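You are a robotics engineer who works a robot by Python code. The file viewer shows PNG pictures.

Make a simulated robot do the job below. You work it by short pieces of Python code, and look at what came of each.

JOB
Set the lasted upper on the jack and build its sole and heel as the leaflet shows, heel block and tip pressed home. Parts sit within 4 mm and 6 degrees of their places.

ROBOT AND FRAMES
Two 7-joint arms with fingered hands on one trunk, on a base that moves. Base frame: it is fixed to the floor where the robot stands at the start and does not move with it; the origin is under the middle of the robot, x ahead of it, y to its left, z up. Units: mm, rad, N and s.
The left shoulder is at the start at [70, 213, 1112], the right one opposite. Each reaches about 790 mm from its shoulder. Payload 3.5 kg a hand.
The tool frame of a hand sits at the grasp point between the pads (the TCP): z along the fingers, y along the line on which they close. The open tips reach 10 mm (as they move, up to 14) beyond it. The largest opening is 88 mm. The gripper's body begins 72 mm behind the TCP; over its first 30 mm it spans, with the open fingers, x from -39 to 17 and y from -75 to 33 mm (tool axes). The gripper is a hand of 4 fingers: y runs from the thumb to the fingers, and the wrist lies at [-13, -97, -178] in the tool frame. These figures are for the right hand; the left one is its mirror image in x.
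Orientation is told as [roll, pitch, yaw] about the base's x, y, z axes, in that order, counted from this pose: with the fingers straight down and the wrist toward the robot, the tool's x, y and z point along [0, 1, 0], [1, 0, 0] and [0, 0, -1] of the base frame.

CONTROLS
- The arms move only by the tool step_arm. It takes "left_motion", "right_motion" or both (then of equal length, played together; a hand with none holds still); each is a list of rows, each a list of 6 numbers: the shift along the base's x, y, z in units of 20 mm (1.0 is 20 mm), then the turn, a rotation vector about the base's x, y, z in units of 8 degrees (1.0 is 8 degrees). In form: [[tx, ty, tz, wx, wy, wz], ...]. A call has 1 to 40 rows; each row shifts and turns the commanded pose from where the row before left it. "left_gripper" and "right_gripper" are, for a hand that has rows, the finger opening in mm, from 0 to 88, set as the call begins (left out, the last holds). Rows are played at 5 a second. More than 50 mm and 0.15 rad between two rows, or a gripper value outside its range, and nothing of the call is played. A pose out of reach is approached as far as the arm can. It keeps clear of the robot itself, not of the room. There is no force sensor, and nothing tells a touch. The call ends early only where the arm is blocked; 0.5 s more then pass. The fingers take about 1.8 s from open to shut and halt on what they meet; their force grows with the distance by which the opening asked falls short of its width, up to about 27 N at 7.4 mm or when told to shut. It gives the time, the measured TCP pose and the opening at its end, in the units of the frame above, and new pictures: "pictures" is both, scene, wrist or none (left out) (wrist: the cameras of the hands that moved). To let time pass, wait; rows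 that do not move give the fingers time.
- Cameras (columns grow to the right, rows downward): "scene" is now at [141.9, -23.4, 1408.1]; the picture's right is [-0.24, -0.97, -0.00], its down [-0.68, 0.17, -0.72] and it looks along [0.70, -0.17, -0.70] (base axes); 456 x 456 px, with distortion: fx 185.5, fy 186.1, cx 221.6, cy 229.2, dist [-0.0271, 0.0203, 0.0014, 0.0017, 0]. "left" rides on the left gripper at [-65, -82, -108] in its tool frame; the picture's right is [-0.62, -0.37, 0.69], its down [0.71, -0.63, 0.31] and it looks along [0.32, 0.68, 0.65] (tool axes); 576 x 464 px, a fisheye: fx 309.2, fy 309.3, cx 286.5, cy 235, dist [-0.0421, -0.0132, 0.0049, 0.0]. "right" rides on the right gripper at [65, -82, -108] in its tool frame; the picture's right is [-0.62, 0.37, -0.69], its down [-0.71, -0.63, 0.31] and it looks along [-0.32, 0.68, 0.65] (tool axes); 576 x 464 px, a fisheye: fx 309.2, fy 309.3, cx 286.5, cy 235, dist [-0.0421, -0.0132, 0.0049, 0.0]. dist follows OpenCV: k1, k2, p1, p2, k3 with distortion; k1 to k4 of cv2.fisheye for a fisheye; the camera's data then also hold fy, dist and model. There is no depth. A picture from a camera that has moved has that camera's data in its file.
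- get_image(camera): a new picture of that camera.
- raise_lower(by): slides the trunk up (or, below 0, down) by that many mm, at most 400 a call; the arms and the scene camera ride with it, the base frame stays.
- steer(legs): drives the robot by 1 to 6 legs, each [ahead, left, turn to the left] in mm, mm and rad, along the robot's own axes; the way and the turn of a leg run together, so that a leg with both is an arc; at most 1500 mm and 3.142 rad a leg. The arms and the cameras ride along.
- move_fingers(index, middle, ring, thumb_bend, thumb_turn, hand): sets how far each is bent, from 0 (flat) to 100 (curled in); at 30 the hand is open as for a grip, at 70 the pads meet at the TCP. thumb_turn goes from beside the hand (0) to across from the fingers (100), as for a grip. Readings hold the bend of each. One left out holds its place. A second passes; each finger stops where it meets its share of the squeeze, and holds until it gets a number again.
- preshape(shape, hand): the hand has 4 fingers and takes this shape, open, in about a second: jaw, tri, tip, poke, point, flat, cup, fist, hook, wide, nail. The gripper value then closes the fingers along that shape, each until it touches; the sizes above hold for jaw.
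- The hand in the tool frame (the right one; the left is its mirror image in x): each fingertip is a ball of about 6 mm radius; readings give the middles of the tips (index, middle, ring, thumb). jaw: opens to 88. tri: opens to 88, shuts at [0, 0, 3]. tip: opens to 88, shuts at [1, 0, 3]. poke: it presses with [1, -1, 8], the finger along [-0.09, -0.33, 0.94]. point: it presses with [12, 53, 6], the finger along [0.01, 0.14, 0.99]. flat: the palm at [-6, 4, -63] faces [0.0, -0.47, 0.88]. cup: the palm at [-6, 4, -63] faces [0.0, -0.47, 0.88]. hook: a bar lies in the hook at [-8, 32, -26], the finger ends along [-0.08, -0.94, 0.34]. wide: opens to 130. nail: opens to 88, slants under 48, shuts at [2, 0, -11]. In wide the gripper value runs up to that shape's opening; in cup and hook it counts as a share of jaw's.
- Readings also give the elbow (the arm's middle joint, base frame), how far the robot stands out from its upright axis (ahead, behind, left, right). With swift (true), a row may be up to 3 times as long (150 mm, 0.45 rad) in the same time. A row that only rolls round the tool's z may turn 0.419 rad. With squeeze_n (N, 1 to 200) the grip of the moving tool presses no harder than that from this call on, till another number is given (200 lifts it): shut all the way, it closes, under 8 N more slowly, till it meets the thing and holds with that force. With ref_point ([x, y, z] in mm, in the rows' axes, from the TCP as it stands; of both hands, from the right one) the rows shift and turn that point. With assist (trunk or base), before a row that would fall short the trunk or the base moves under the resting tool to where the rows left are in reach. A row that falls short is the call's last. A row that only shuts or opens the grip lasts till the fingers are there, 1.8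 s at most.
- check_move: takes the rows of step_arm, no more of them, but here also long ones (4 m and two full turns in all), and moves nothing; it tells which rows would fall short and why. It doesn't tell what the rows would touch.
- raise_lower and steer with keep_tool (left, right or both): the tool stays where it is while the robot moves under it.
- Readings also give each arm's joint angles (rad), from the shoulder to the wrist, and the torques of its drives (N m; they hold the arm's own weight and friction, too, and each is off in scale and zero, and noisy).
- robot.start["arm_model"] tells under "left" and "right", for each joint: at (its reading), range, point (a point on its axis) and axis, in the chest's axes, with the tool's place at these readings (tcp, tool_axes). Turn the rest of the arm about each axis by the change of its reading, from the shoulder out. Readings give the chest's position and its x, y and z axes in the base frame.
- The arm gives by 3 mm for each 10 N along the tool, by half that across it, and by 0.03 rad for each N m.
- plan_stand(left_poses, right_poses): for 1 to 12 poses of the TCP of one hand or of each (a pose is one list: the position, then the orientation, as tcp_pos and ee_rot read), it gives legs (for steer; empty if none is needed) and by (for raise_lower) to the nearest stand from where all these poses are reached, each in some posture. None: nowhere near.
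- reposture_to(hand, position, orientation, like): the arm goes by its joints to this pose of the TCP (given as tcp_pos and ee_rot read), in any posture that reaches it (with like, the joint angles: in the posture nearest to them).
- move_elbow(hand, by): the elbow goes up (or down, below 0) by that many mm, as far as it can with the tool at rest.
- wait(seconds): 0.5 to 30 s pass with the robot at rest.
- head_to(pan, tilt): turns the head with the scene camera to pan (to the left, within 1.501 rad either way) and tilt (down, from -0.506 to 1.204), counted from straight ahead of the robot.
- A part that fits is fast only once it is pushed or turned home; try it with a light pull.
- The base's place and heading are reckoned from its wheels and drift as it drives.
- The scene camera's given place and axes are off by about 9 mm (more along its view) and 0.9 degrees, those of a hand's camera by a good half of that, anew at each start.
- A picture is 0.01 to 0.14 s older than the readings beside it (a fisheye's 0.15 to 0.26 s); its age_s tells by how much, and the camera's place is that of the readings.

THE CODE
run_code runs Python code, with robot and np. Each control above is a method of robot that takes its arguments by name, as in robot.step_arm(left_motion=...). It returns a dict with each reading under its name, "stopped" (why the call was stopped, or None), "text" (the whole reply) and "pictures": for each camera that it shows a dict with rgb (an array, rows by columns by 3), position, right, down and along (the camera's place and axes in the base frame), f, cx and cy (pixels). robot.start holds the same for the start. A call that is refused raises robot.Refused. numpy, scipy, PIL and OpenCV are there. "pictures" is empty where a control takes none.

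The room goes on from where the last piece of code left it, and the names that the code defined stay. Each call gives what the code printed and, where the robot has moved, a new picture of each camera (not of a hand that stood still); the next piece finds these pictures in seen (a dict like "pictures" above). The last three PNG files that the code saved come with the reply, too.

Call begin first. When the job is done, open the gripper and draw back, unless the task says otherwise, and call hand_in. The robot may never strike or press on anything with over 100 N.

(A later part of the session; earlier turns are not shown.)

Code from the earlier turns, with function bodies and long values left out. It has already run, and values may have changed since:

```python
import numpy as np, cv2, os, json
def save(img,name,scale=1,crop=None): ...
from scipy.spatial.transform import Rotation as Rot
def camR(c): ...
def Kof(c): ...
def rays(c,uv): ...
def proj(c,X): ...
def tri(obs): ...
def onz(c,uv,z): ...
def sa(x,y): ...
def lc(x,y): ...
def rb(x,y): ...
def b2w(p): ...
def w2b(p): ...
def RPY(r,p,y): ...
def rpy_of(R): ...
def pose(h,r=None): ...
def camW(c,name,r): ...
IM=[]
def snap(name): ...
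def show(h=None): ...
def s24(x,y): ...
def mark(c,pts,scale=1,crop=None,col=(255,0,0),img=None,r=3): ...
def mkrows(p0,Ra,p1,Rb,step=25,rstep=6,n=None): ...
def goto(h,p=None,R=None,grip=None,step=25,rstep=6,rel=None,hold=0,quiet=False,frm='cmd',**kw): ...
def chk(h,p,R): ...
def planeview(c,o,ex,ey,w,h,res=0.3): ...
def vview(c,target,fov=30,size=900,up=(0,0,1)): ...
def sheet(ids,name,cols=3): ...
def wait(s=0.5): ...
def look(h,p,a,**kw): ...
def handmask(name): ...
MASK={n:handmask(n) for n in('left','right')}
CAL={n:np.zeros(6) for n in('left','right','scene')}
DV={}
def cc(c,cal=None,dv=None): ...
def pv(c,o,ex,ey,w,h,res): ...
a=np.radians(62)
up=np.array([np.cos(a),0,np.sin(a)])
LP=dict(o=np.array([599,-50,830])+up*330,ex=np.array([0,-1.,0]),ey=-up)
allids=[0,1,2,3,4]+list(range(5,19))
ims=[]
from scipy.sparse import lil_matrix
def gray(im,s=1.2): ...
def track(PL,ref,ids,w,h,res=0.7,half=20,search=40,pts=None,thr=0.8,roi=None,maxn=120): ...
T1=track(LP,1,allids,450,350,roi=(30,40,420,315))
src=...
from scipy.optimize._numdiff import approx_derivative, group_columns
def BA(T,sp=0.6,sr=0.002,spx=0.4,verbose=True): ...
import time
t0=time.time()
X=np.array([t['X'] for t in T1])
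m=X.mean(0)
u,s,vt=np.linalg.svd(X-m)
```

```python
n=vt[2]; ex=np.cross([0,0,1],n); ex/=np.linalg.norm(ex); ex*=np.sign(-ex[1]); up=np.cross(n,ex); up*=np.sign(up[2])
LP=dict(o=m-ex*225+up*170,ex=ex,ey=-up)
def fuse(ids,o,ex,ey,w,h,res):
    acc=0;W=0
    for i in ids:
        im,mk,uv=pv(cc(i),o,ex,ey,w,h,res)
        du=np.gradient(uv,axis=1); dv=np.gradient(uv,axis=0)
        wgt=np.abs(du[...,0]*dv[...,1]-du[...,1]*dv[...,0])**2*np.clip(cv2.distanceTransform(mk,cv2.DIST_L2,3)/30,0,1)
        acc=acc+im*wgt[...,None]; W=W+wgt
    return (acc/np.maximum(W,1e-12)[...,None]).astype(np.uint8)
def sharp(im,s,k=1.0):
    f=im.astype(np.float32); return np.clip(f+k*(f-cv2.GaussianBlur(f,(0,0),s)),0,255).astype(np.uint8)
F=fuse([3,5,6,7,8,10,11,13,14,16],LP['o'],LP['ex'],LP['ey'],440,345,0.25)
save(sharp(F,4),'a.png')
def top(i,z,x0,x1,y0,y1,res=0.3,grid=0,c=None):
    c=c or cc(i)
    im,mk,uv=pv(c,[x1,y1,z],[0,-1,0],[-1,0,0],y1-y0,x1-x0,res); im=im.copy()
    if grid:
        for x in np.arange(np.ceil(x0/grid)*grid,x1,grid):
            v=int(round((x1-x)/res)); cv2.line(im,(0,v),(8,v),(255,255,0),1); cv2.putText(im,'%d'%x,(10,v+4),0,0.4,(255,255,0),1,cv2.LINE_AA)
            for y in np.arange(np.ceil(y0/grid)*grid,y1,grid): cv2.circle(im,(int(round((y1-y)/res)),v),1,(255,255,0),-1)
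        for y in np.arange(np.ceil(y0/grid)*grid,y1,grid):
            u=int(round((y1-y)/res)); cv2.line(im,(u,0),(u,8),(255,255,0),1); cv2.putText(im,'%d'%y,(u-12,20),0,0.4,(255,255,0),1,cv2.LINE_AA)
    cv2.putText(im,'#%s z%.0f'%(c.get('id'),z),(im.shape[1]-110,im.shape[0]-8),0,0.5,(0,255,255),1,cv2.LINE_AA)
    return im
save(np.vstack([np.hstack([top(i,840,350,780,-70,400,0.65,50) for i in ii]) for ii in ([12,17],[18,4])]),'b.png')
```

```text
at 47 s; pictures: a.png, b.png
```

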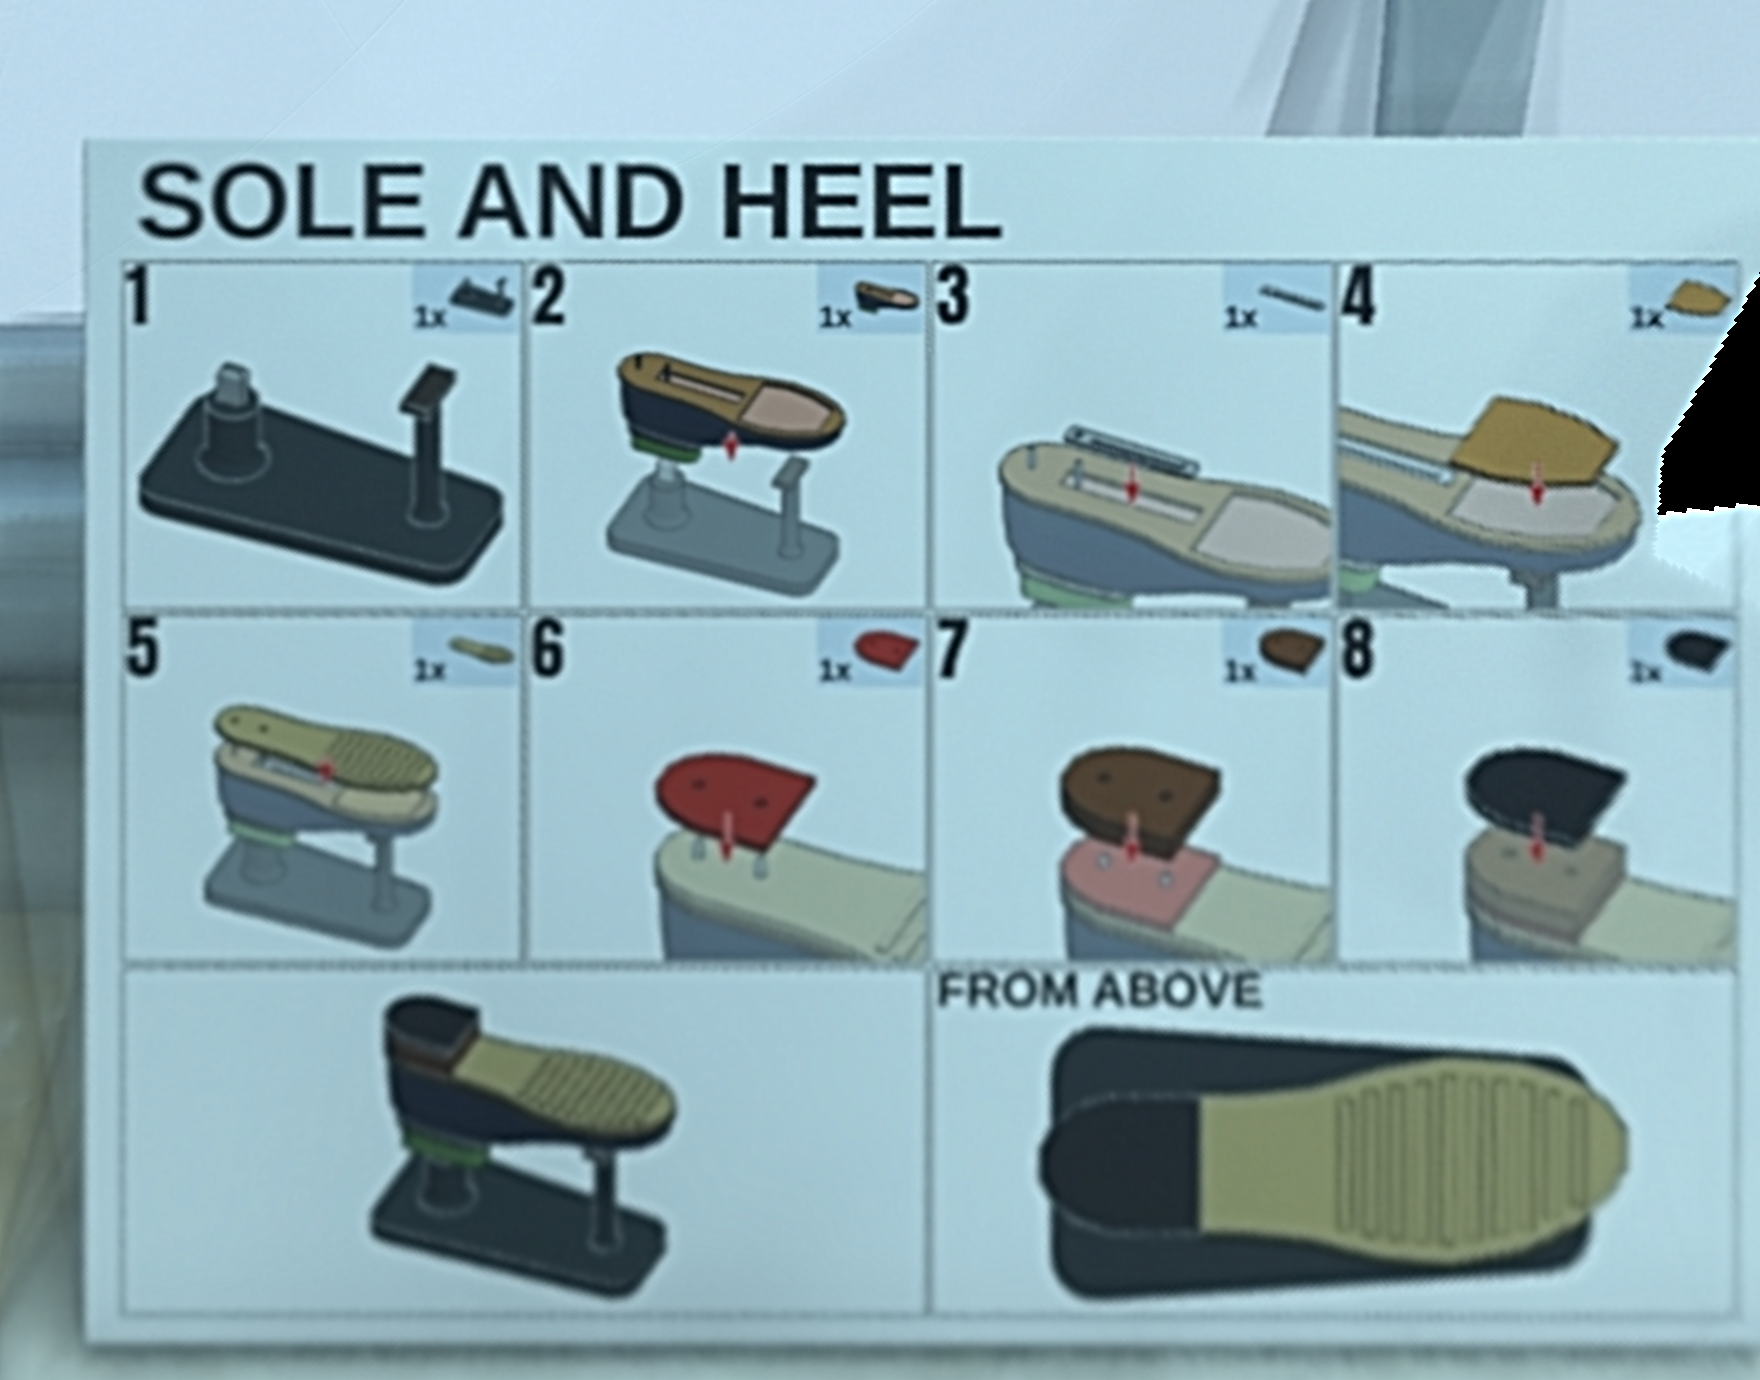

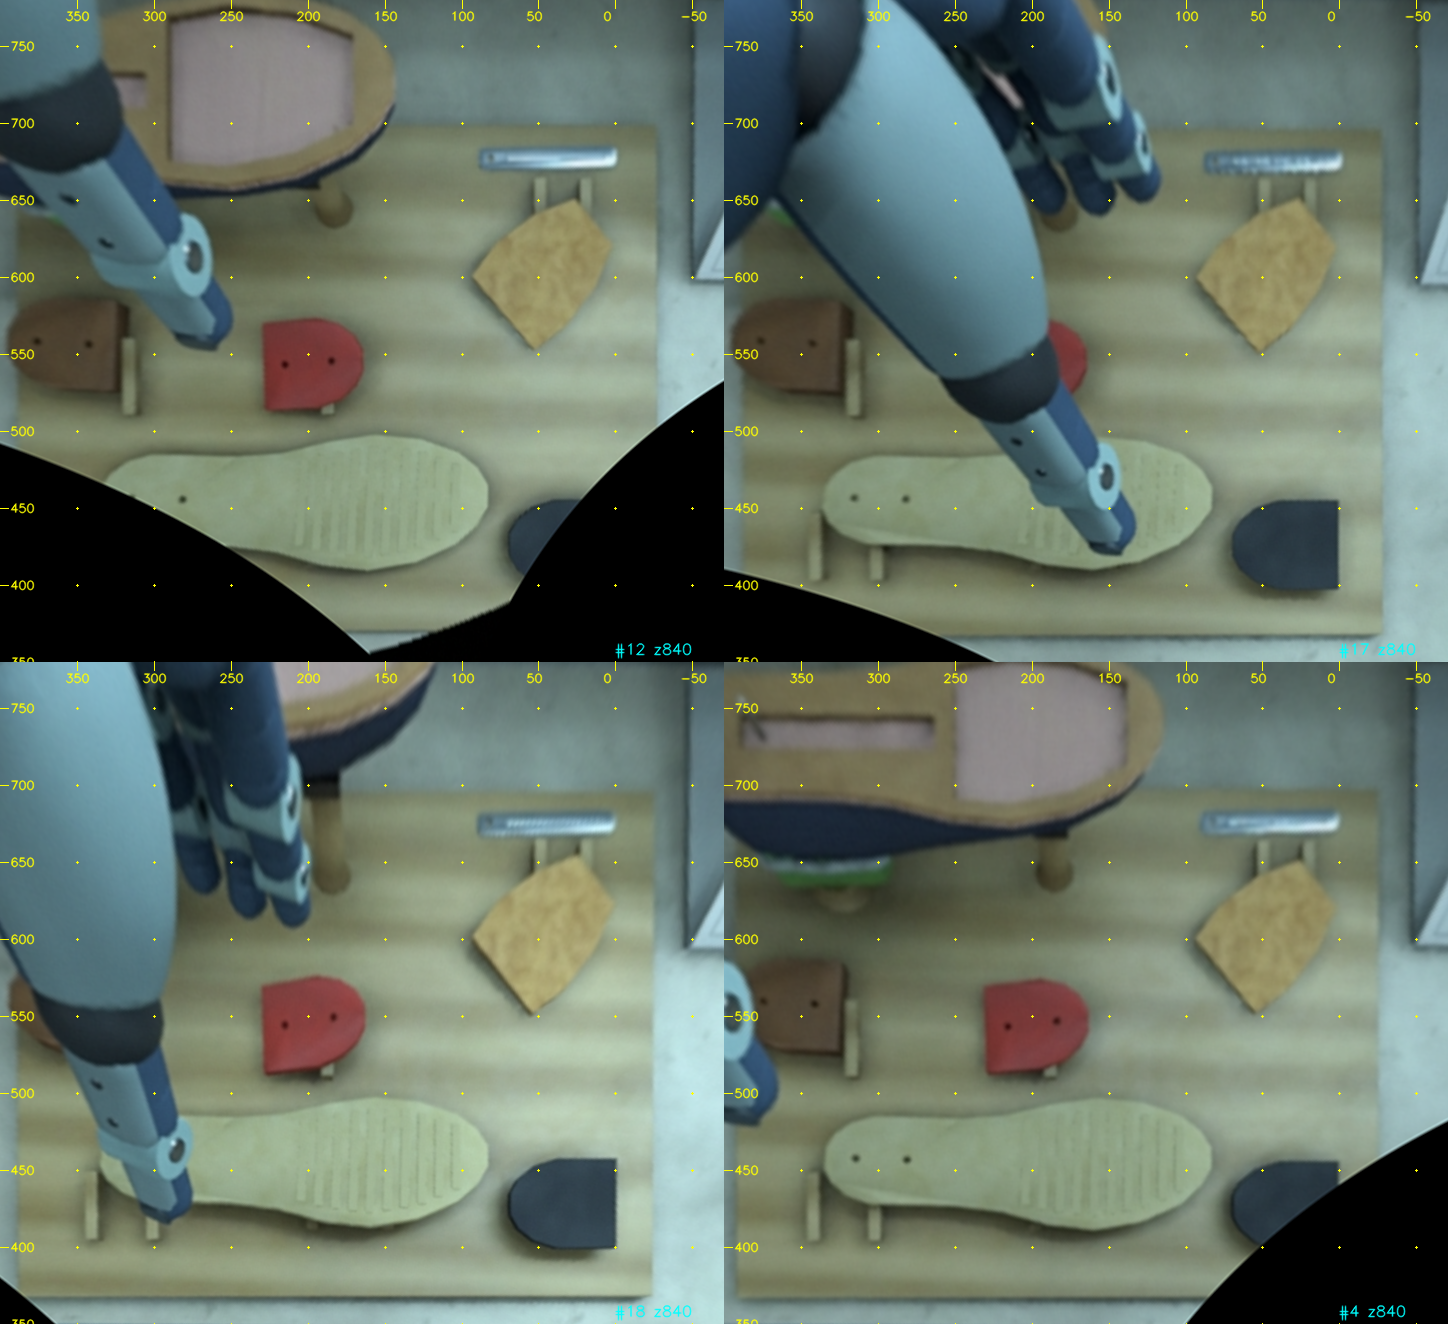

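```python
ids2=[]
for p,a in [([480,340,1010],(0,0,-15)),([540,400,1020],(0,0,-25)),([620,420,1020],(0,0,-25)),([640,330,1030],(0,0,-10)),([500,400,960],(0,-20,-35))]:
    i=look('left',p,a)
    if i is not None: ids2.append(i)
sheet(ids2,'a.png'); print(ids2)
```

```text
left at [ 480.7   340.23 1012.  ] rpy [ -0.11  -0.06 -14.84] err [0.7  0.23 2.  ] [-0.13 -0.03  0.16] gap 87.6 t 49.2
left at [ 540.83  399.37 1022.9 ] rpy [ -0.29  -0.11 -24.92] err [ 0.83 -0.63  2.9 ] [-0.31  0.02  0.08] gap 87.6 t 51.0
left at [ 621.48  419.58 1022.1 ] rpy [ -0.29  -0.17 -25.21] err [ 1.48 -0.42  2.1 ] [-0.33 -0.03 -0.21] gap 87.6 t 52.8
left at [ 642.03  330.22 1030.  ] rpy [ -0.06  -0.11 -10.31] err [2.03 0.22 0.  ] [-0.08 -0.1  -0.31] gap 87.6 t 55.2
left at [500.8  402.32 962.2 ] rpy [ -0.   -20.   -35.12] err [0.8  2.32 2.2 ] [ 0.    0.   -0.12] gap 87.6 t 58.2
[19, 20, 21, 22, 23]
at 59 s; pictures: scene, left, a.png
```

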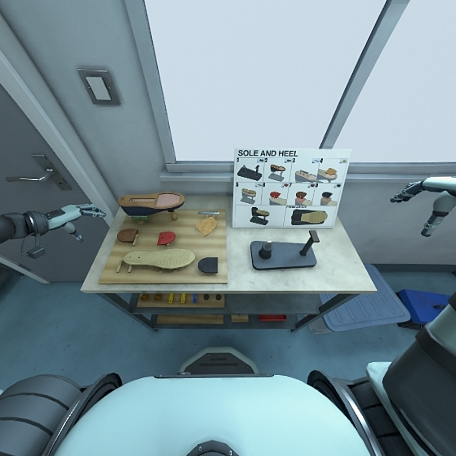

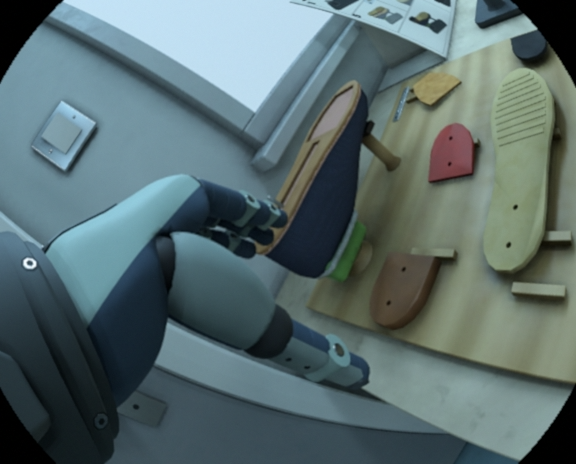

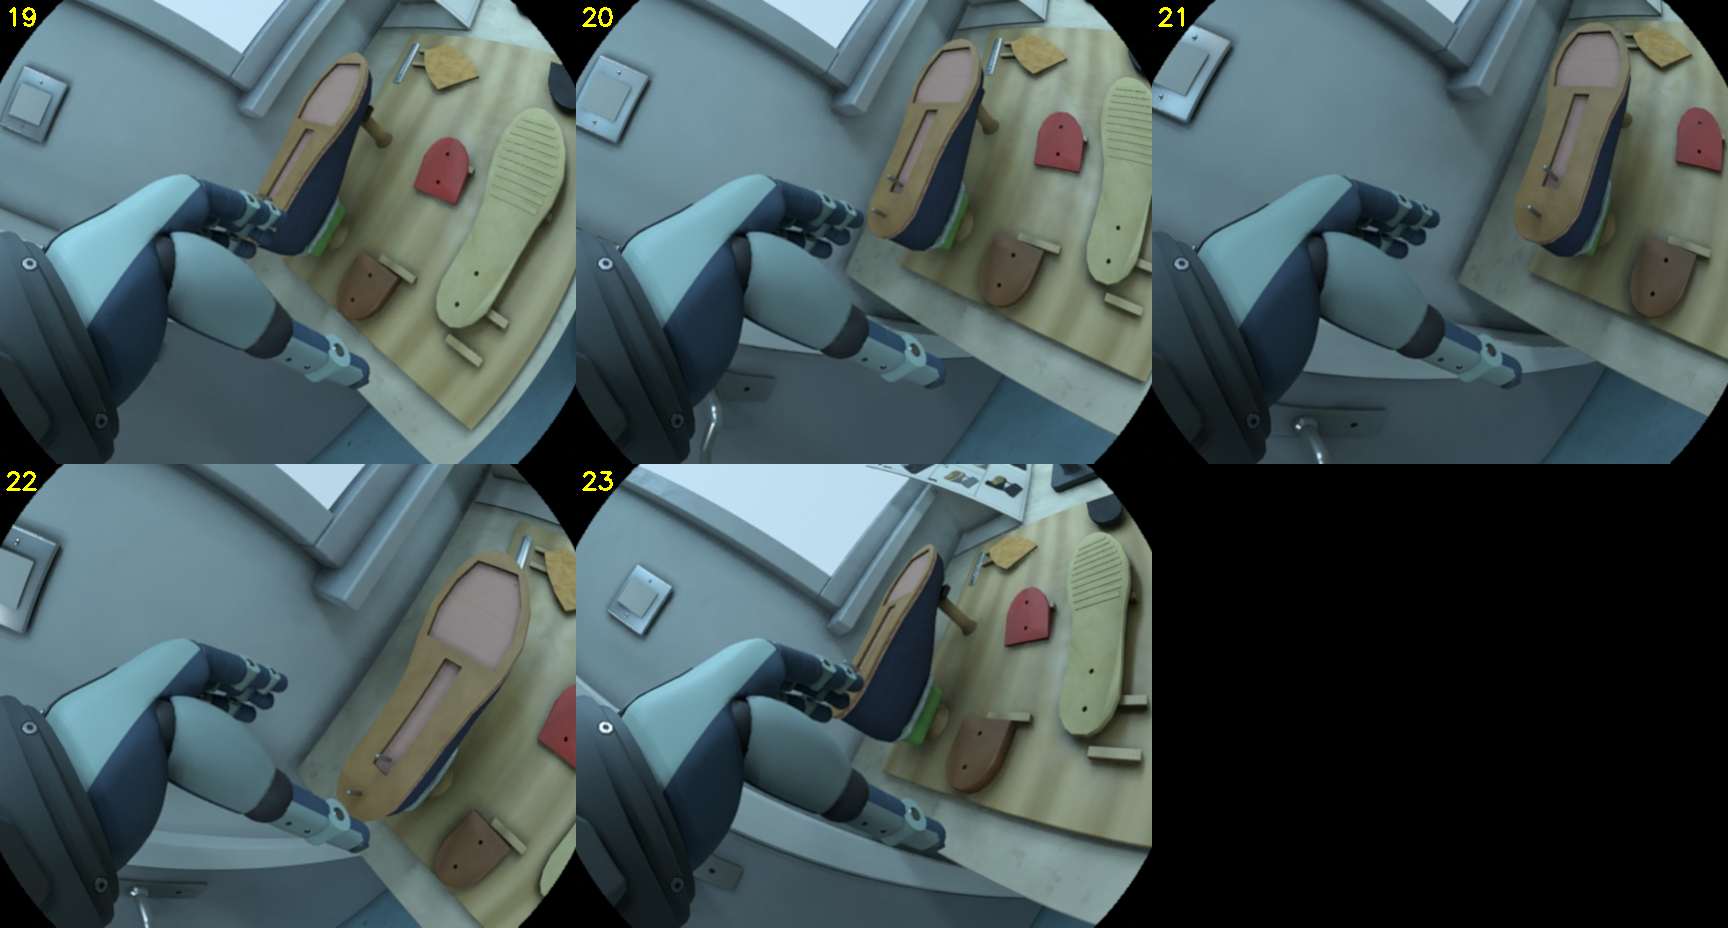

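```python
goto('left',[450,380,1000],RPY(0,0,-15))
ids3=[]
for p,a in [([470,300,930],(0,0,-10)),([450,160,930],(0,10,0)),([470,100,925],(0,0,-10)),([520,120,940],(0,-15,0)),([530,100,1010],(0,0,0)),([650,70,940],(0,0,-10))]:
    if p[0]>600: goto('left',[640,70,1010],RPY(0,0,-10))
    i=look('left',p,a)
    if i is not None: ids3.append(i)
sheet(ids3,'a.png'); print(ids3)
```

```text
left at [ 451.5   380.64 1001.2 ] rpy [ -0.06  -0.29 -14.78] err [1.5  0.64 1.2 ] [-0.13 -0.26  0.22] gap 87.6 t 60.9
left at [470.94 301.35 931.  ] rpy [ 0.06 -0.11 -9.85] err [0.94 1.35 1.  ] [ 0.04 -0.12  0.15] gap 87.8 t 63.1
left at [451.56 159.32 931.2 ] rpy [ 0.06  9.85 -0.11] err [ 1.56 -0.68  1.2 ] [ 0.06 -0.15 -0.12] gap 87.8 t 65.4
left at [471.43 100.68 926.1 ] rpy [ -0.52  -0.11 -10.14] err [1.43 0.68 1.1 ] [-0.53 -0.02 -0.14] gap 87.8 t 67.6
left at [519.81 121.21 941.2 ] rpy [ -0.11 -15.07   0.  ] err [-0.19  1.21  1.2 ] [-0.11 -0.07 -0.03] gap 87.8 t 69.3
left at [ 530.31   99.16 1010.8 ] rpy [-0.11  0.29 -0.  ] err [ 0.31 -0.84  0.8 ] [-0.11  0.29  0.  ] gap 87.8 t 70.8
left at [ 641.57   69.95 1012.1 ] rpy [ -0.11   0.   -10.26] err [ 1.57 -0.05  2.1 ] [-0.11  0.02 -0.26] gap 87.8 t 72.9
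left at [651.14  70.03 940.6 ] rpy [ -0.11   0.   -10.26] err [1.14 0.03 0.6 ] [-0.11  0.02 -0.26] gap 87.8 t 74.1
[24, 25, 26, 27, 28, 29]
at 75 s; pictures: scene, left, a.png
```

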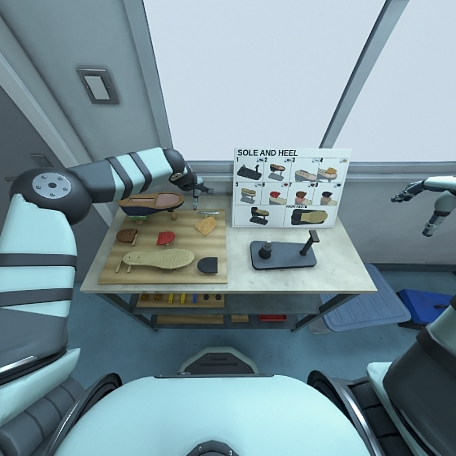

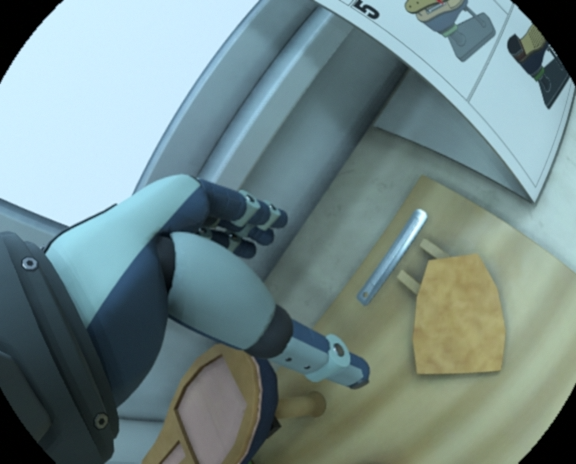

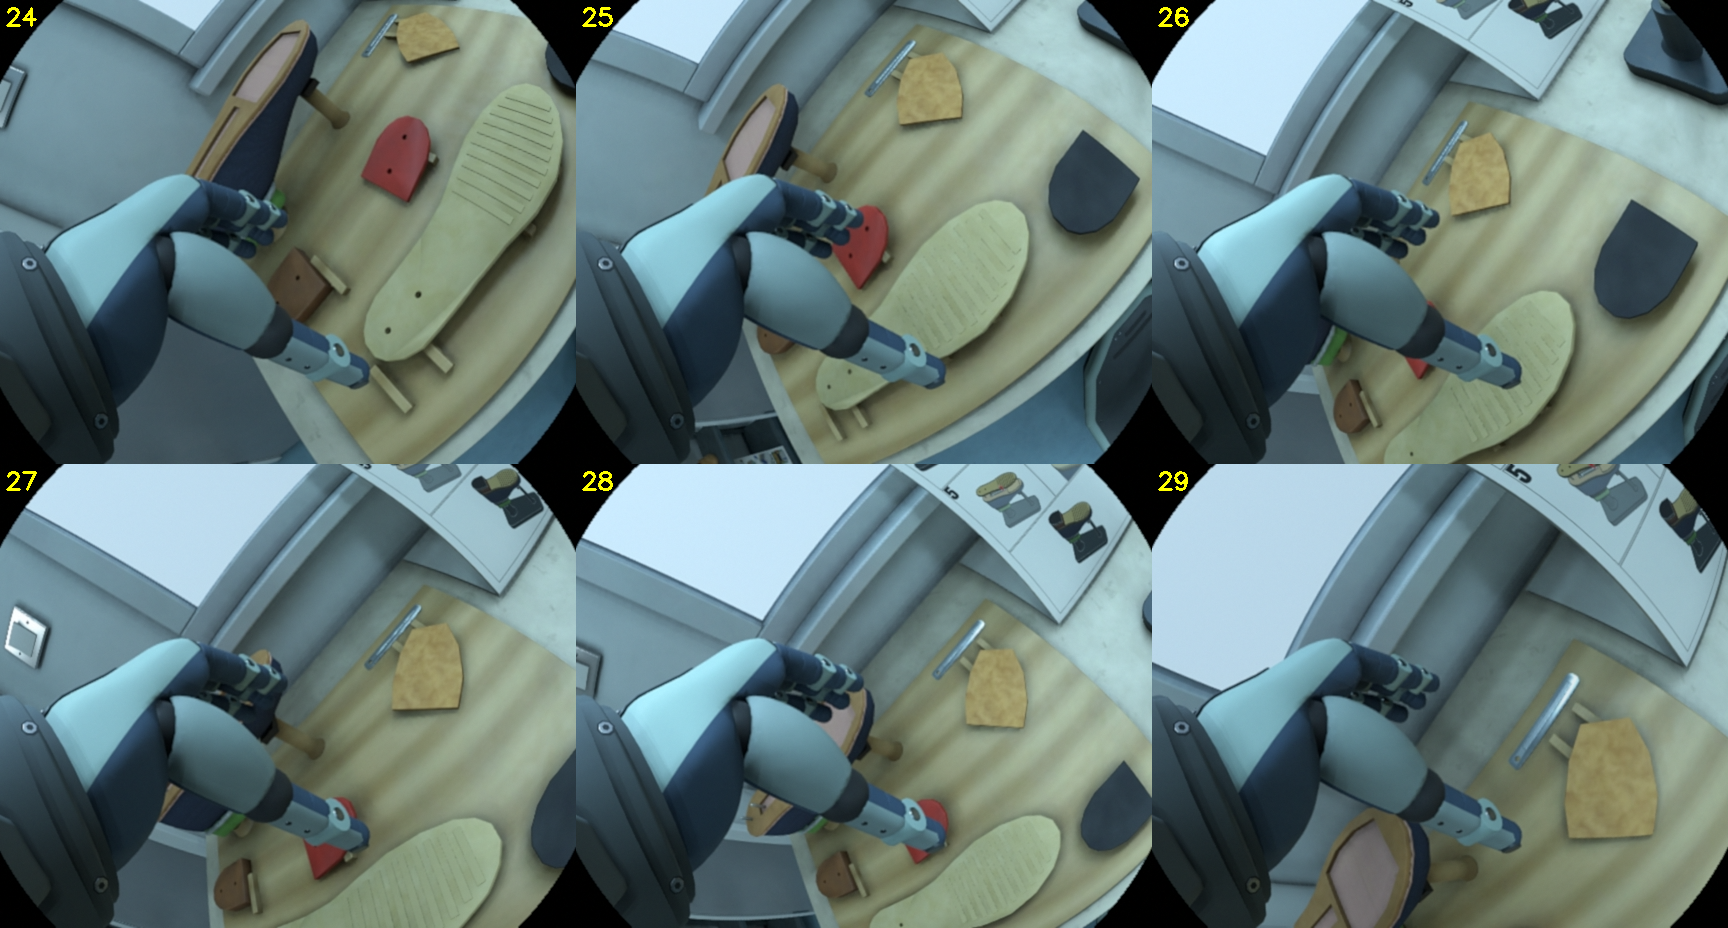

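```python
goto('left',[640,70,1040],RPY(0,0,-10)); goto('left',[430,200,1080],RPY(0,0,0))
DV.clear()
Lids=[4,12,13,14,15,16,17,18]+ids2+ids3; Rids=[3,5,6,7,8,9,10,11]
T1=track(LP,10,Lids+Rids,450,350,roi=(30,40,440,325),search=20,thr=0.85)+track(LP,16,Lids+Rids,450,350,roi=(20,140,160,335),search=20,thr=0.85,maxn=20,half=16)
BP=dict(o=np.array([720,420,843.]),ex=np.array([0,-1.,0]),ey=np.array([-1.,0,0]))
def ptsat(PL,XY,res): return [(int(round((PL['o'][1]-y)/res)),int(round((PL['o'][0]-x)/res))) for x,y in XY]
T2=track(BP,4,Lids+Rids,480,380,res=0.4,half=14,search=25,thr=0.8,pts=ptsat(BP,[(457,314),(457,281),(543,216),(547,183),(560,375),(559,341),(601,92),(553,52),(651,25),(625,3)],0.4))
print(len(T1),[len(t['ob']) for t in T2])
BA(T1+T2,spx=1,verbose=False); BA(T1+T2,spx=0.25,sp=0.5,sr=0.0015)
for t in T2: print(t['X'])
```

```text
left at [ 641.     69.04 1040.4 ] rpy [ -0.11  -0.11 -10.26] err [ 1.   -0.96  0.4 ] [-0.13 -0.09 -0.26] gap 87.8 t 75.9
left at [ 430.88  200.21 1082.7 ] rpy [-0.34 -0.06 -0.17] err [0.88 0.21 2.7 ] [-0.34 -0.06 -0.17] gap 87.8 t 79.1
115 [7, 8, 12, 14, 13, 17, 11, 17, 9]
cost 109.03599590508901 n 2538 it 6
left [-1.78  5.09 -0.83] [ 0.29 -0.4   0.14] sd [0.99 0.86 0.9 ] [0.1  0.11 0.08]
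right [-1.55 -0.62  4.68] [ 0.19 -0.04 -0.07] sd [0.92 0.82 0.92] [0.11 0.11 0.1 ]
scene [ 0. -0. -0.] [0. 0. 0.] sd [6. 6. 6.] [0.86 0.86 0.86]
cost 474.9301472424997 n 2538 it 8
left [-1.63  5.1  -0.82] [ 0.3  -0.39  0.12] sd [0.58 0.47 0.59] [0.05 0.06 0.05]
right [-1.66 -0.4   4.63] [ 0.18 -0.01 -0.06] sd [0.55 0.46 0.61] [0.06 0.06 0.05]
scene [ 0. -0. -0.] [0. 0. 0.] sd [6. 6. 6.] [0.86 0.86 0.86]
3 right 100 med 0.06 [ 0.   -0.72 -0.53] [-0.03  0.02 -0.02]
4 left 23 med 0.10 [-0.29 -0.16 -0.24] [-0.02  0.06  0.01]
5 right 50 med 0.04 [0.05 0.51 0.44] [ 0.05 -0.06  0.06]
6 right 68 med 0.05 [-0.32  0.28  0.06] [-0.    0.01 -0.09]
7 right 87 med 0.06 [0.45 0.01 0.36] [-0.05  0.04 -0.01]
8 right 70 med 0.06 [-0.2   0.86 -0.8 ] [0.01 0.07 0.07]
9 right 39 med 0.08 [ 0.42 -0.07 -0.54] [ 0.06  0.06 -0.01]
10 right 115 med 0.05 [-0.59 -0.78 -0.03] [-0.    0.01 -0.06]
11 right 104 med 0.05 [ 0.06 -0.15  0.8 ] [-0.03 -0.1   0.01]
12 left 17 med 0.06 [ 0.12  0.1  -0.16] [-0.01 -0.01 -0.  ]
13 left 59 med 0.04 [-0.24 -0.08  0.25] [ 0.02 -0.04 -0.03]
14 left 82 med 0.06 [0.12 0.35 0.84] [-0.01 -0.05 -0.04]
15 left 89 med 0.07 [-0.16 -0.25  0.54] [-0.01 -0.09 -0.04]
16 left 79 med 0.06 [ 1.11 -0.31 -0.95] [ 0.03  0.02 -0.01]
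17 left 58 med 0.05 [ 0.11  0.36 -0.05] [0.   0.02 0.01]
18 left 8 med 0.08 [-0.36  0.15 -0.44] [ 0.05  0.11 -0.  ]
19 left 9 med 0.11 [-0.52  0.65  0.07] [0.04 0.05 0.01]
20 left 8 med 0.14 [-0.04  0.15  0.45] [-0.03 -0.05 -0.05]
21 left 5 med 0.28 [-0.01 -0.27  0.21] [-0.11 -0.04  0.05]
22 left 2 med 0.17 [-0.01 -0.54  0.18] [-0.09  0.    0.03]
23 left 38 med 0.13 [ 0.05 -0.41  0.33] [ 0.08  0.03 -0.02]
24 left 8 med 0.16 [1.09 0.24 0.11] [ 0.03 -0.1   0.03]
25 left 5 med 0.36 [0.18 0.09 0.  ] [-0.04 -0.01  0.08]
26 left 13 med 0.09 [-1.03 -0.42  0.28] [-0.08  0.06  0.03]
27 left 8 med 0.35 [-0.35  0.18 -0.2 ] [ 0.05  0.05 -0.03]
28 left 29 med 0.05 [ 0.23  0.28 -0.7 ] [0.05 0.03 0.01]
29 left 6 med 0.26 [ 0.14 -0.04 -0.28] [ 0.03 -0.02 -0.01]
[457.3  312.64 839.84]
[457.24 279.43 839.65]
[545.44 214.84 835.14]
[546.57 181.21 841.96]
[559.05 338.54 841.21]
[603.59  89.07 835.74]
[556.25  46.88 830.25]
[654.13  20.65 835.31]
[633.1   -3.06 830.13]
at 79 s; pictures: scene, left
```

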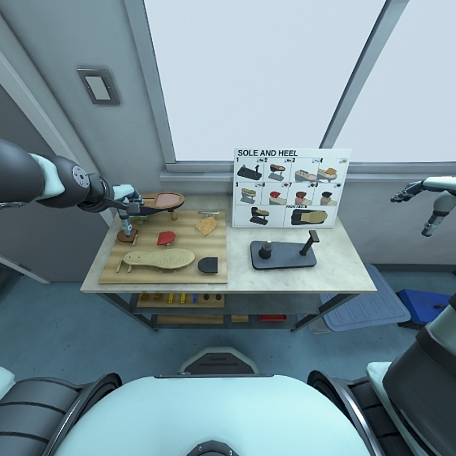

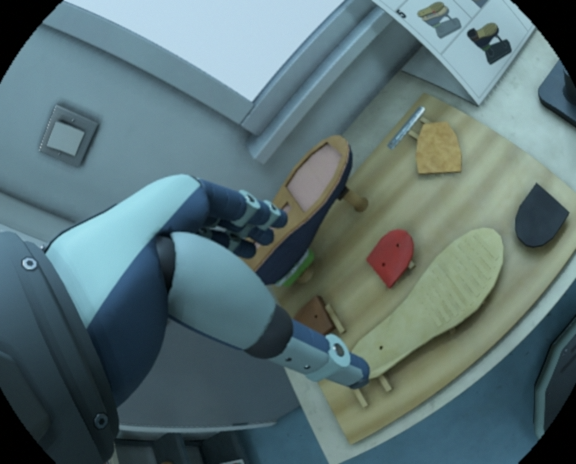

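```python
def crop(i,X,half=60,scale=6,pts=None,c=None):
    c=c or cc(i); u,v=proj(c,np.array(X,float)); u=int(round(u));v=int(round(v))
    im=cv2.copyMakeBorder(c['rgb'],300,300,300,300,cv2.BORDER_CONSTANT)
    x0,y0=u-half,v-half
    im=cv2.resize(im[y0+300:y0+300+2*half,x0+300:x0+300+2*half],None,fx=scale,fy=scale,interpolation=cv2.INTER_CUBIC).copy()
    st=10 if half<=60 else 20
    for g in range((x0//st+1)*st,x0+2*half,st):
        q=int((g-x0+.5)*scale); cv2.line(im,(q,0),(q,6),(255,255,0),1); cv2.putText(im,str(g),(q-12,18),0,0.38,(255,255,0),1,cv2.LINE_AA)
    for g in range((y0//st+1)*st,y0+2*half,st):
        q=int((g-y0+.5)*scale); cv2.line(im,(0,q),(6,q),(255,255,0),1); cv2.putText(im,str(g),(8,q+4),0,0.38,(255,255,0),1,cv2.LINE_AA)
    if pts is not None:
        for a,b in proj(c,np.asarray(pts,float).reshape(-1,3)):
            cv2.circle(im,(int(round(((a-x0+.5)*scale-.5)*16)),int(round(((b-y0+.5)*scale-.5)*16))),20,(255,0,0),-1,cv2.LINE_AA,4)
    cv2.putText(im,'#%s'%c.get('id'),(im.shape[1]-60,im.shape[0]-8),0,0.6,(0,255,255),1,cv2.LINE_AA)
    return im
def grid(ims,cols):
    H=max(m.shape[0] for m in ims);W=max(m.shape[1] for m in ims)
    ims=[cv2.copyMakeBorder(m,0,H-m.shape[0]+2,0,W-m.shape[1]+2,cv2.BORDER_CONSTANT) for m in ims]
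    while len(ims)%cols: ims.append(ims[0]*0)
    return np.vstack([np.hstack(ims[i:i+cols]) for i in range(0,len(ims),cols)])
def gam(im,g=0.6): return (255*(im/255.)**g).astype(np.uint8)
save(grid([top(i,940,580,720,120,410,0.35,20) for i in (22,21,20,4,12,19)],2),'a.png')
def side(i,x,y0,y1,z0,z1,res=0.3,g=20,c=None):
    c=c or cc(i)
    im,mk,uv=pv(c,[x,y1,z1],[0,-1,0],[0,0,-1],y1-y0,z1-z0,res); im=im.copy()
    if g:
        for z in np.arange(np.ceil(z0/g)*g,z1,g):
            v=int(round((z1-z)/res)); cv2.putText(im,'%d'%z,(2,v+4),0,0.4,(255,255,0),1,cv2.LINE_AA)
            for y in np.arange(np.ceil(y0/g)*g,y1,g): cv2.circle(im,(int(round((y1-y)/res)),v),1,(255,255,0),-1)
        for y in np.arange(np.ceil(y0/g)*g,y1,g):
            u=int(round((y1-y)/res)); cv2.putText(im,'%d'%y,(u-12,12),0,0.4,(255,255,0),1,cv2.LINE_AA)
    cv2.putText(im,'#%s x%.0f'%(c.get('id'),x),(im.shape[1]-110,im.shape[0]-8),0,0.5,(0,255,255),1,cv2.LINE_AA)
    return im
save(gam(grid([side(i,645,120,410,800,980,0.35) for i in (23,19,20,4)],2)),'b.png')
```

```text
at 79 s; pictures: a.png, b.png
```

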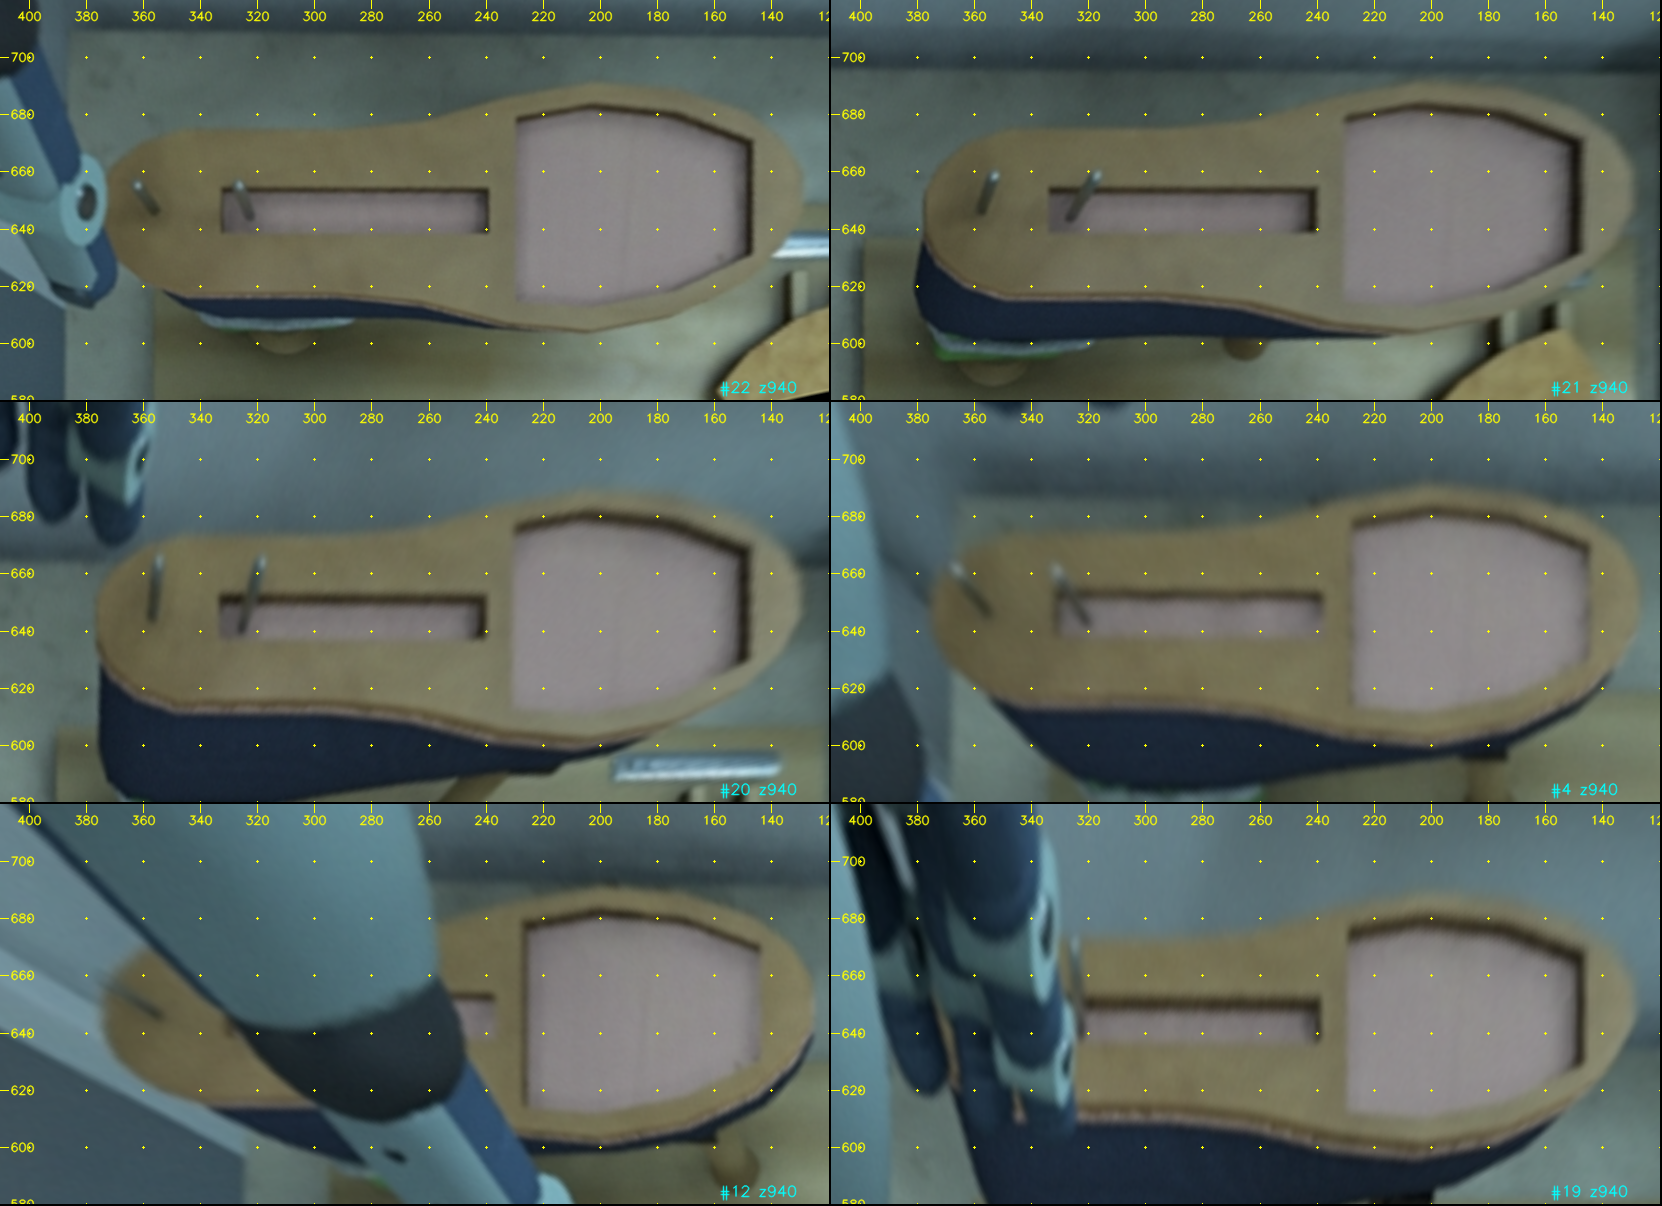

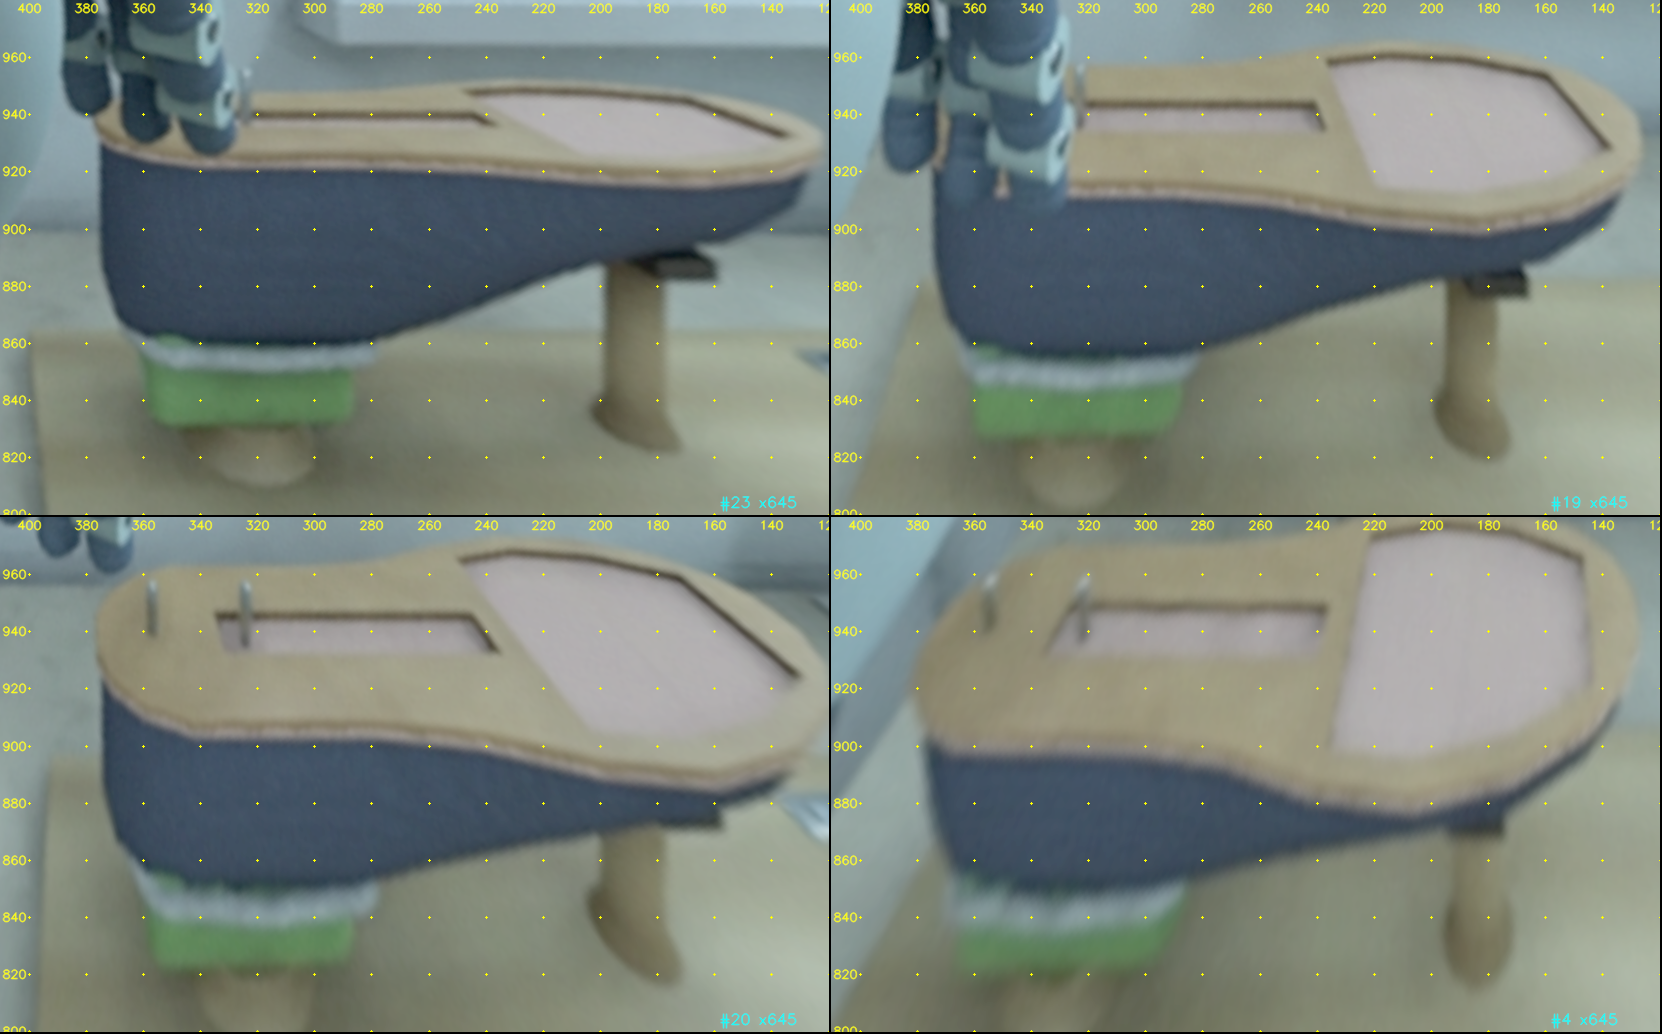

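```python
goto('right',[440,-330,1060],RPY(0,0,20))
ids4=[]
for p,a in [([490,-250,980],(0,0,30)),([540,-230,980],(0,10,10)),([450,-240,960],(0,-15,35)),([470,-170,970],(0,10,30)),([480,-370,980],(0,0,35))]:
    i=look('right',p,a)
    if i is not None: ids4.append(i)
sheet(ids4,'a.png'); print(ids4)
save(gam(grid([crop(i,[490,-165,875],45,6) for i in ids4+[14]],3),0.8),'b.png')
```

```text
right at [ 439.95 -329.07 1060.6 ] rpy [-0.11  0.06 19.6 ] err [-0.05  0.93  0.6 ] [-0.13  0.02 -0.4 ] gap 87.6 t 81.3
right at [ 490.67 -247.47  979.4 ] rpy [-0.11  0.06 29.91] err [ 0.67  2.53 -0.6 ] [-0.13 -0.01 -0.09] gap 87.6 t 82.7
right at [ 540.97 -227.6   982.3 ] rpy [-0.06 10.03  9.8 ] err [0.97 2.4  2.3 ] [-0.06  0.02 -0.19] gap 87.6 t 84.6
right at [ 450.36 -238.87  959.5 ] rpy [ -0.06 -15.3   34.78] err [ 0.36  1.13 -0.5 ] [ 0.13 -0.28 -0.24] gap 87.7 t 86.7
right at [ 469.09 -168.7   971.9 ] rpy [ 0.   10.26 29.62] err [-0.91  1.3   1.9 ] [-0.13  0.22 -0.38] gap 87.7 t 88.7
right at [ 481.3  -368.66  980.7 ] rpy [ 0.11  0.11 35.01] err [1.3  1.34 0.7 ] [0.03 0.16 0.01] gap 87.7 t 92.1
[30, 31, 32, 33, 34]
at 93 s; pictures: scene, right, a.png, b.png
```

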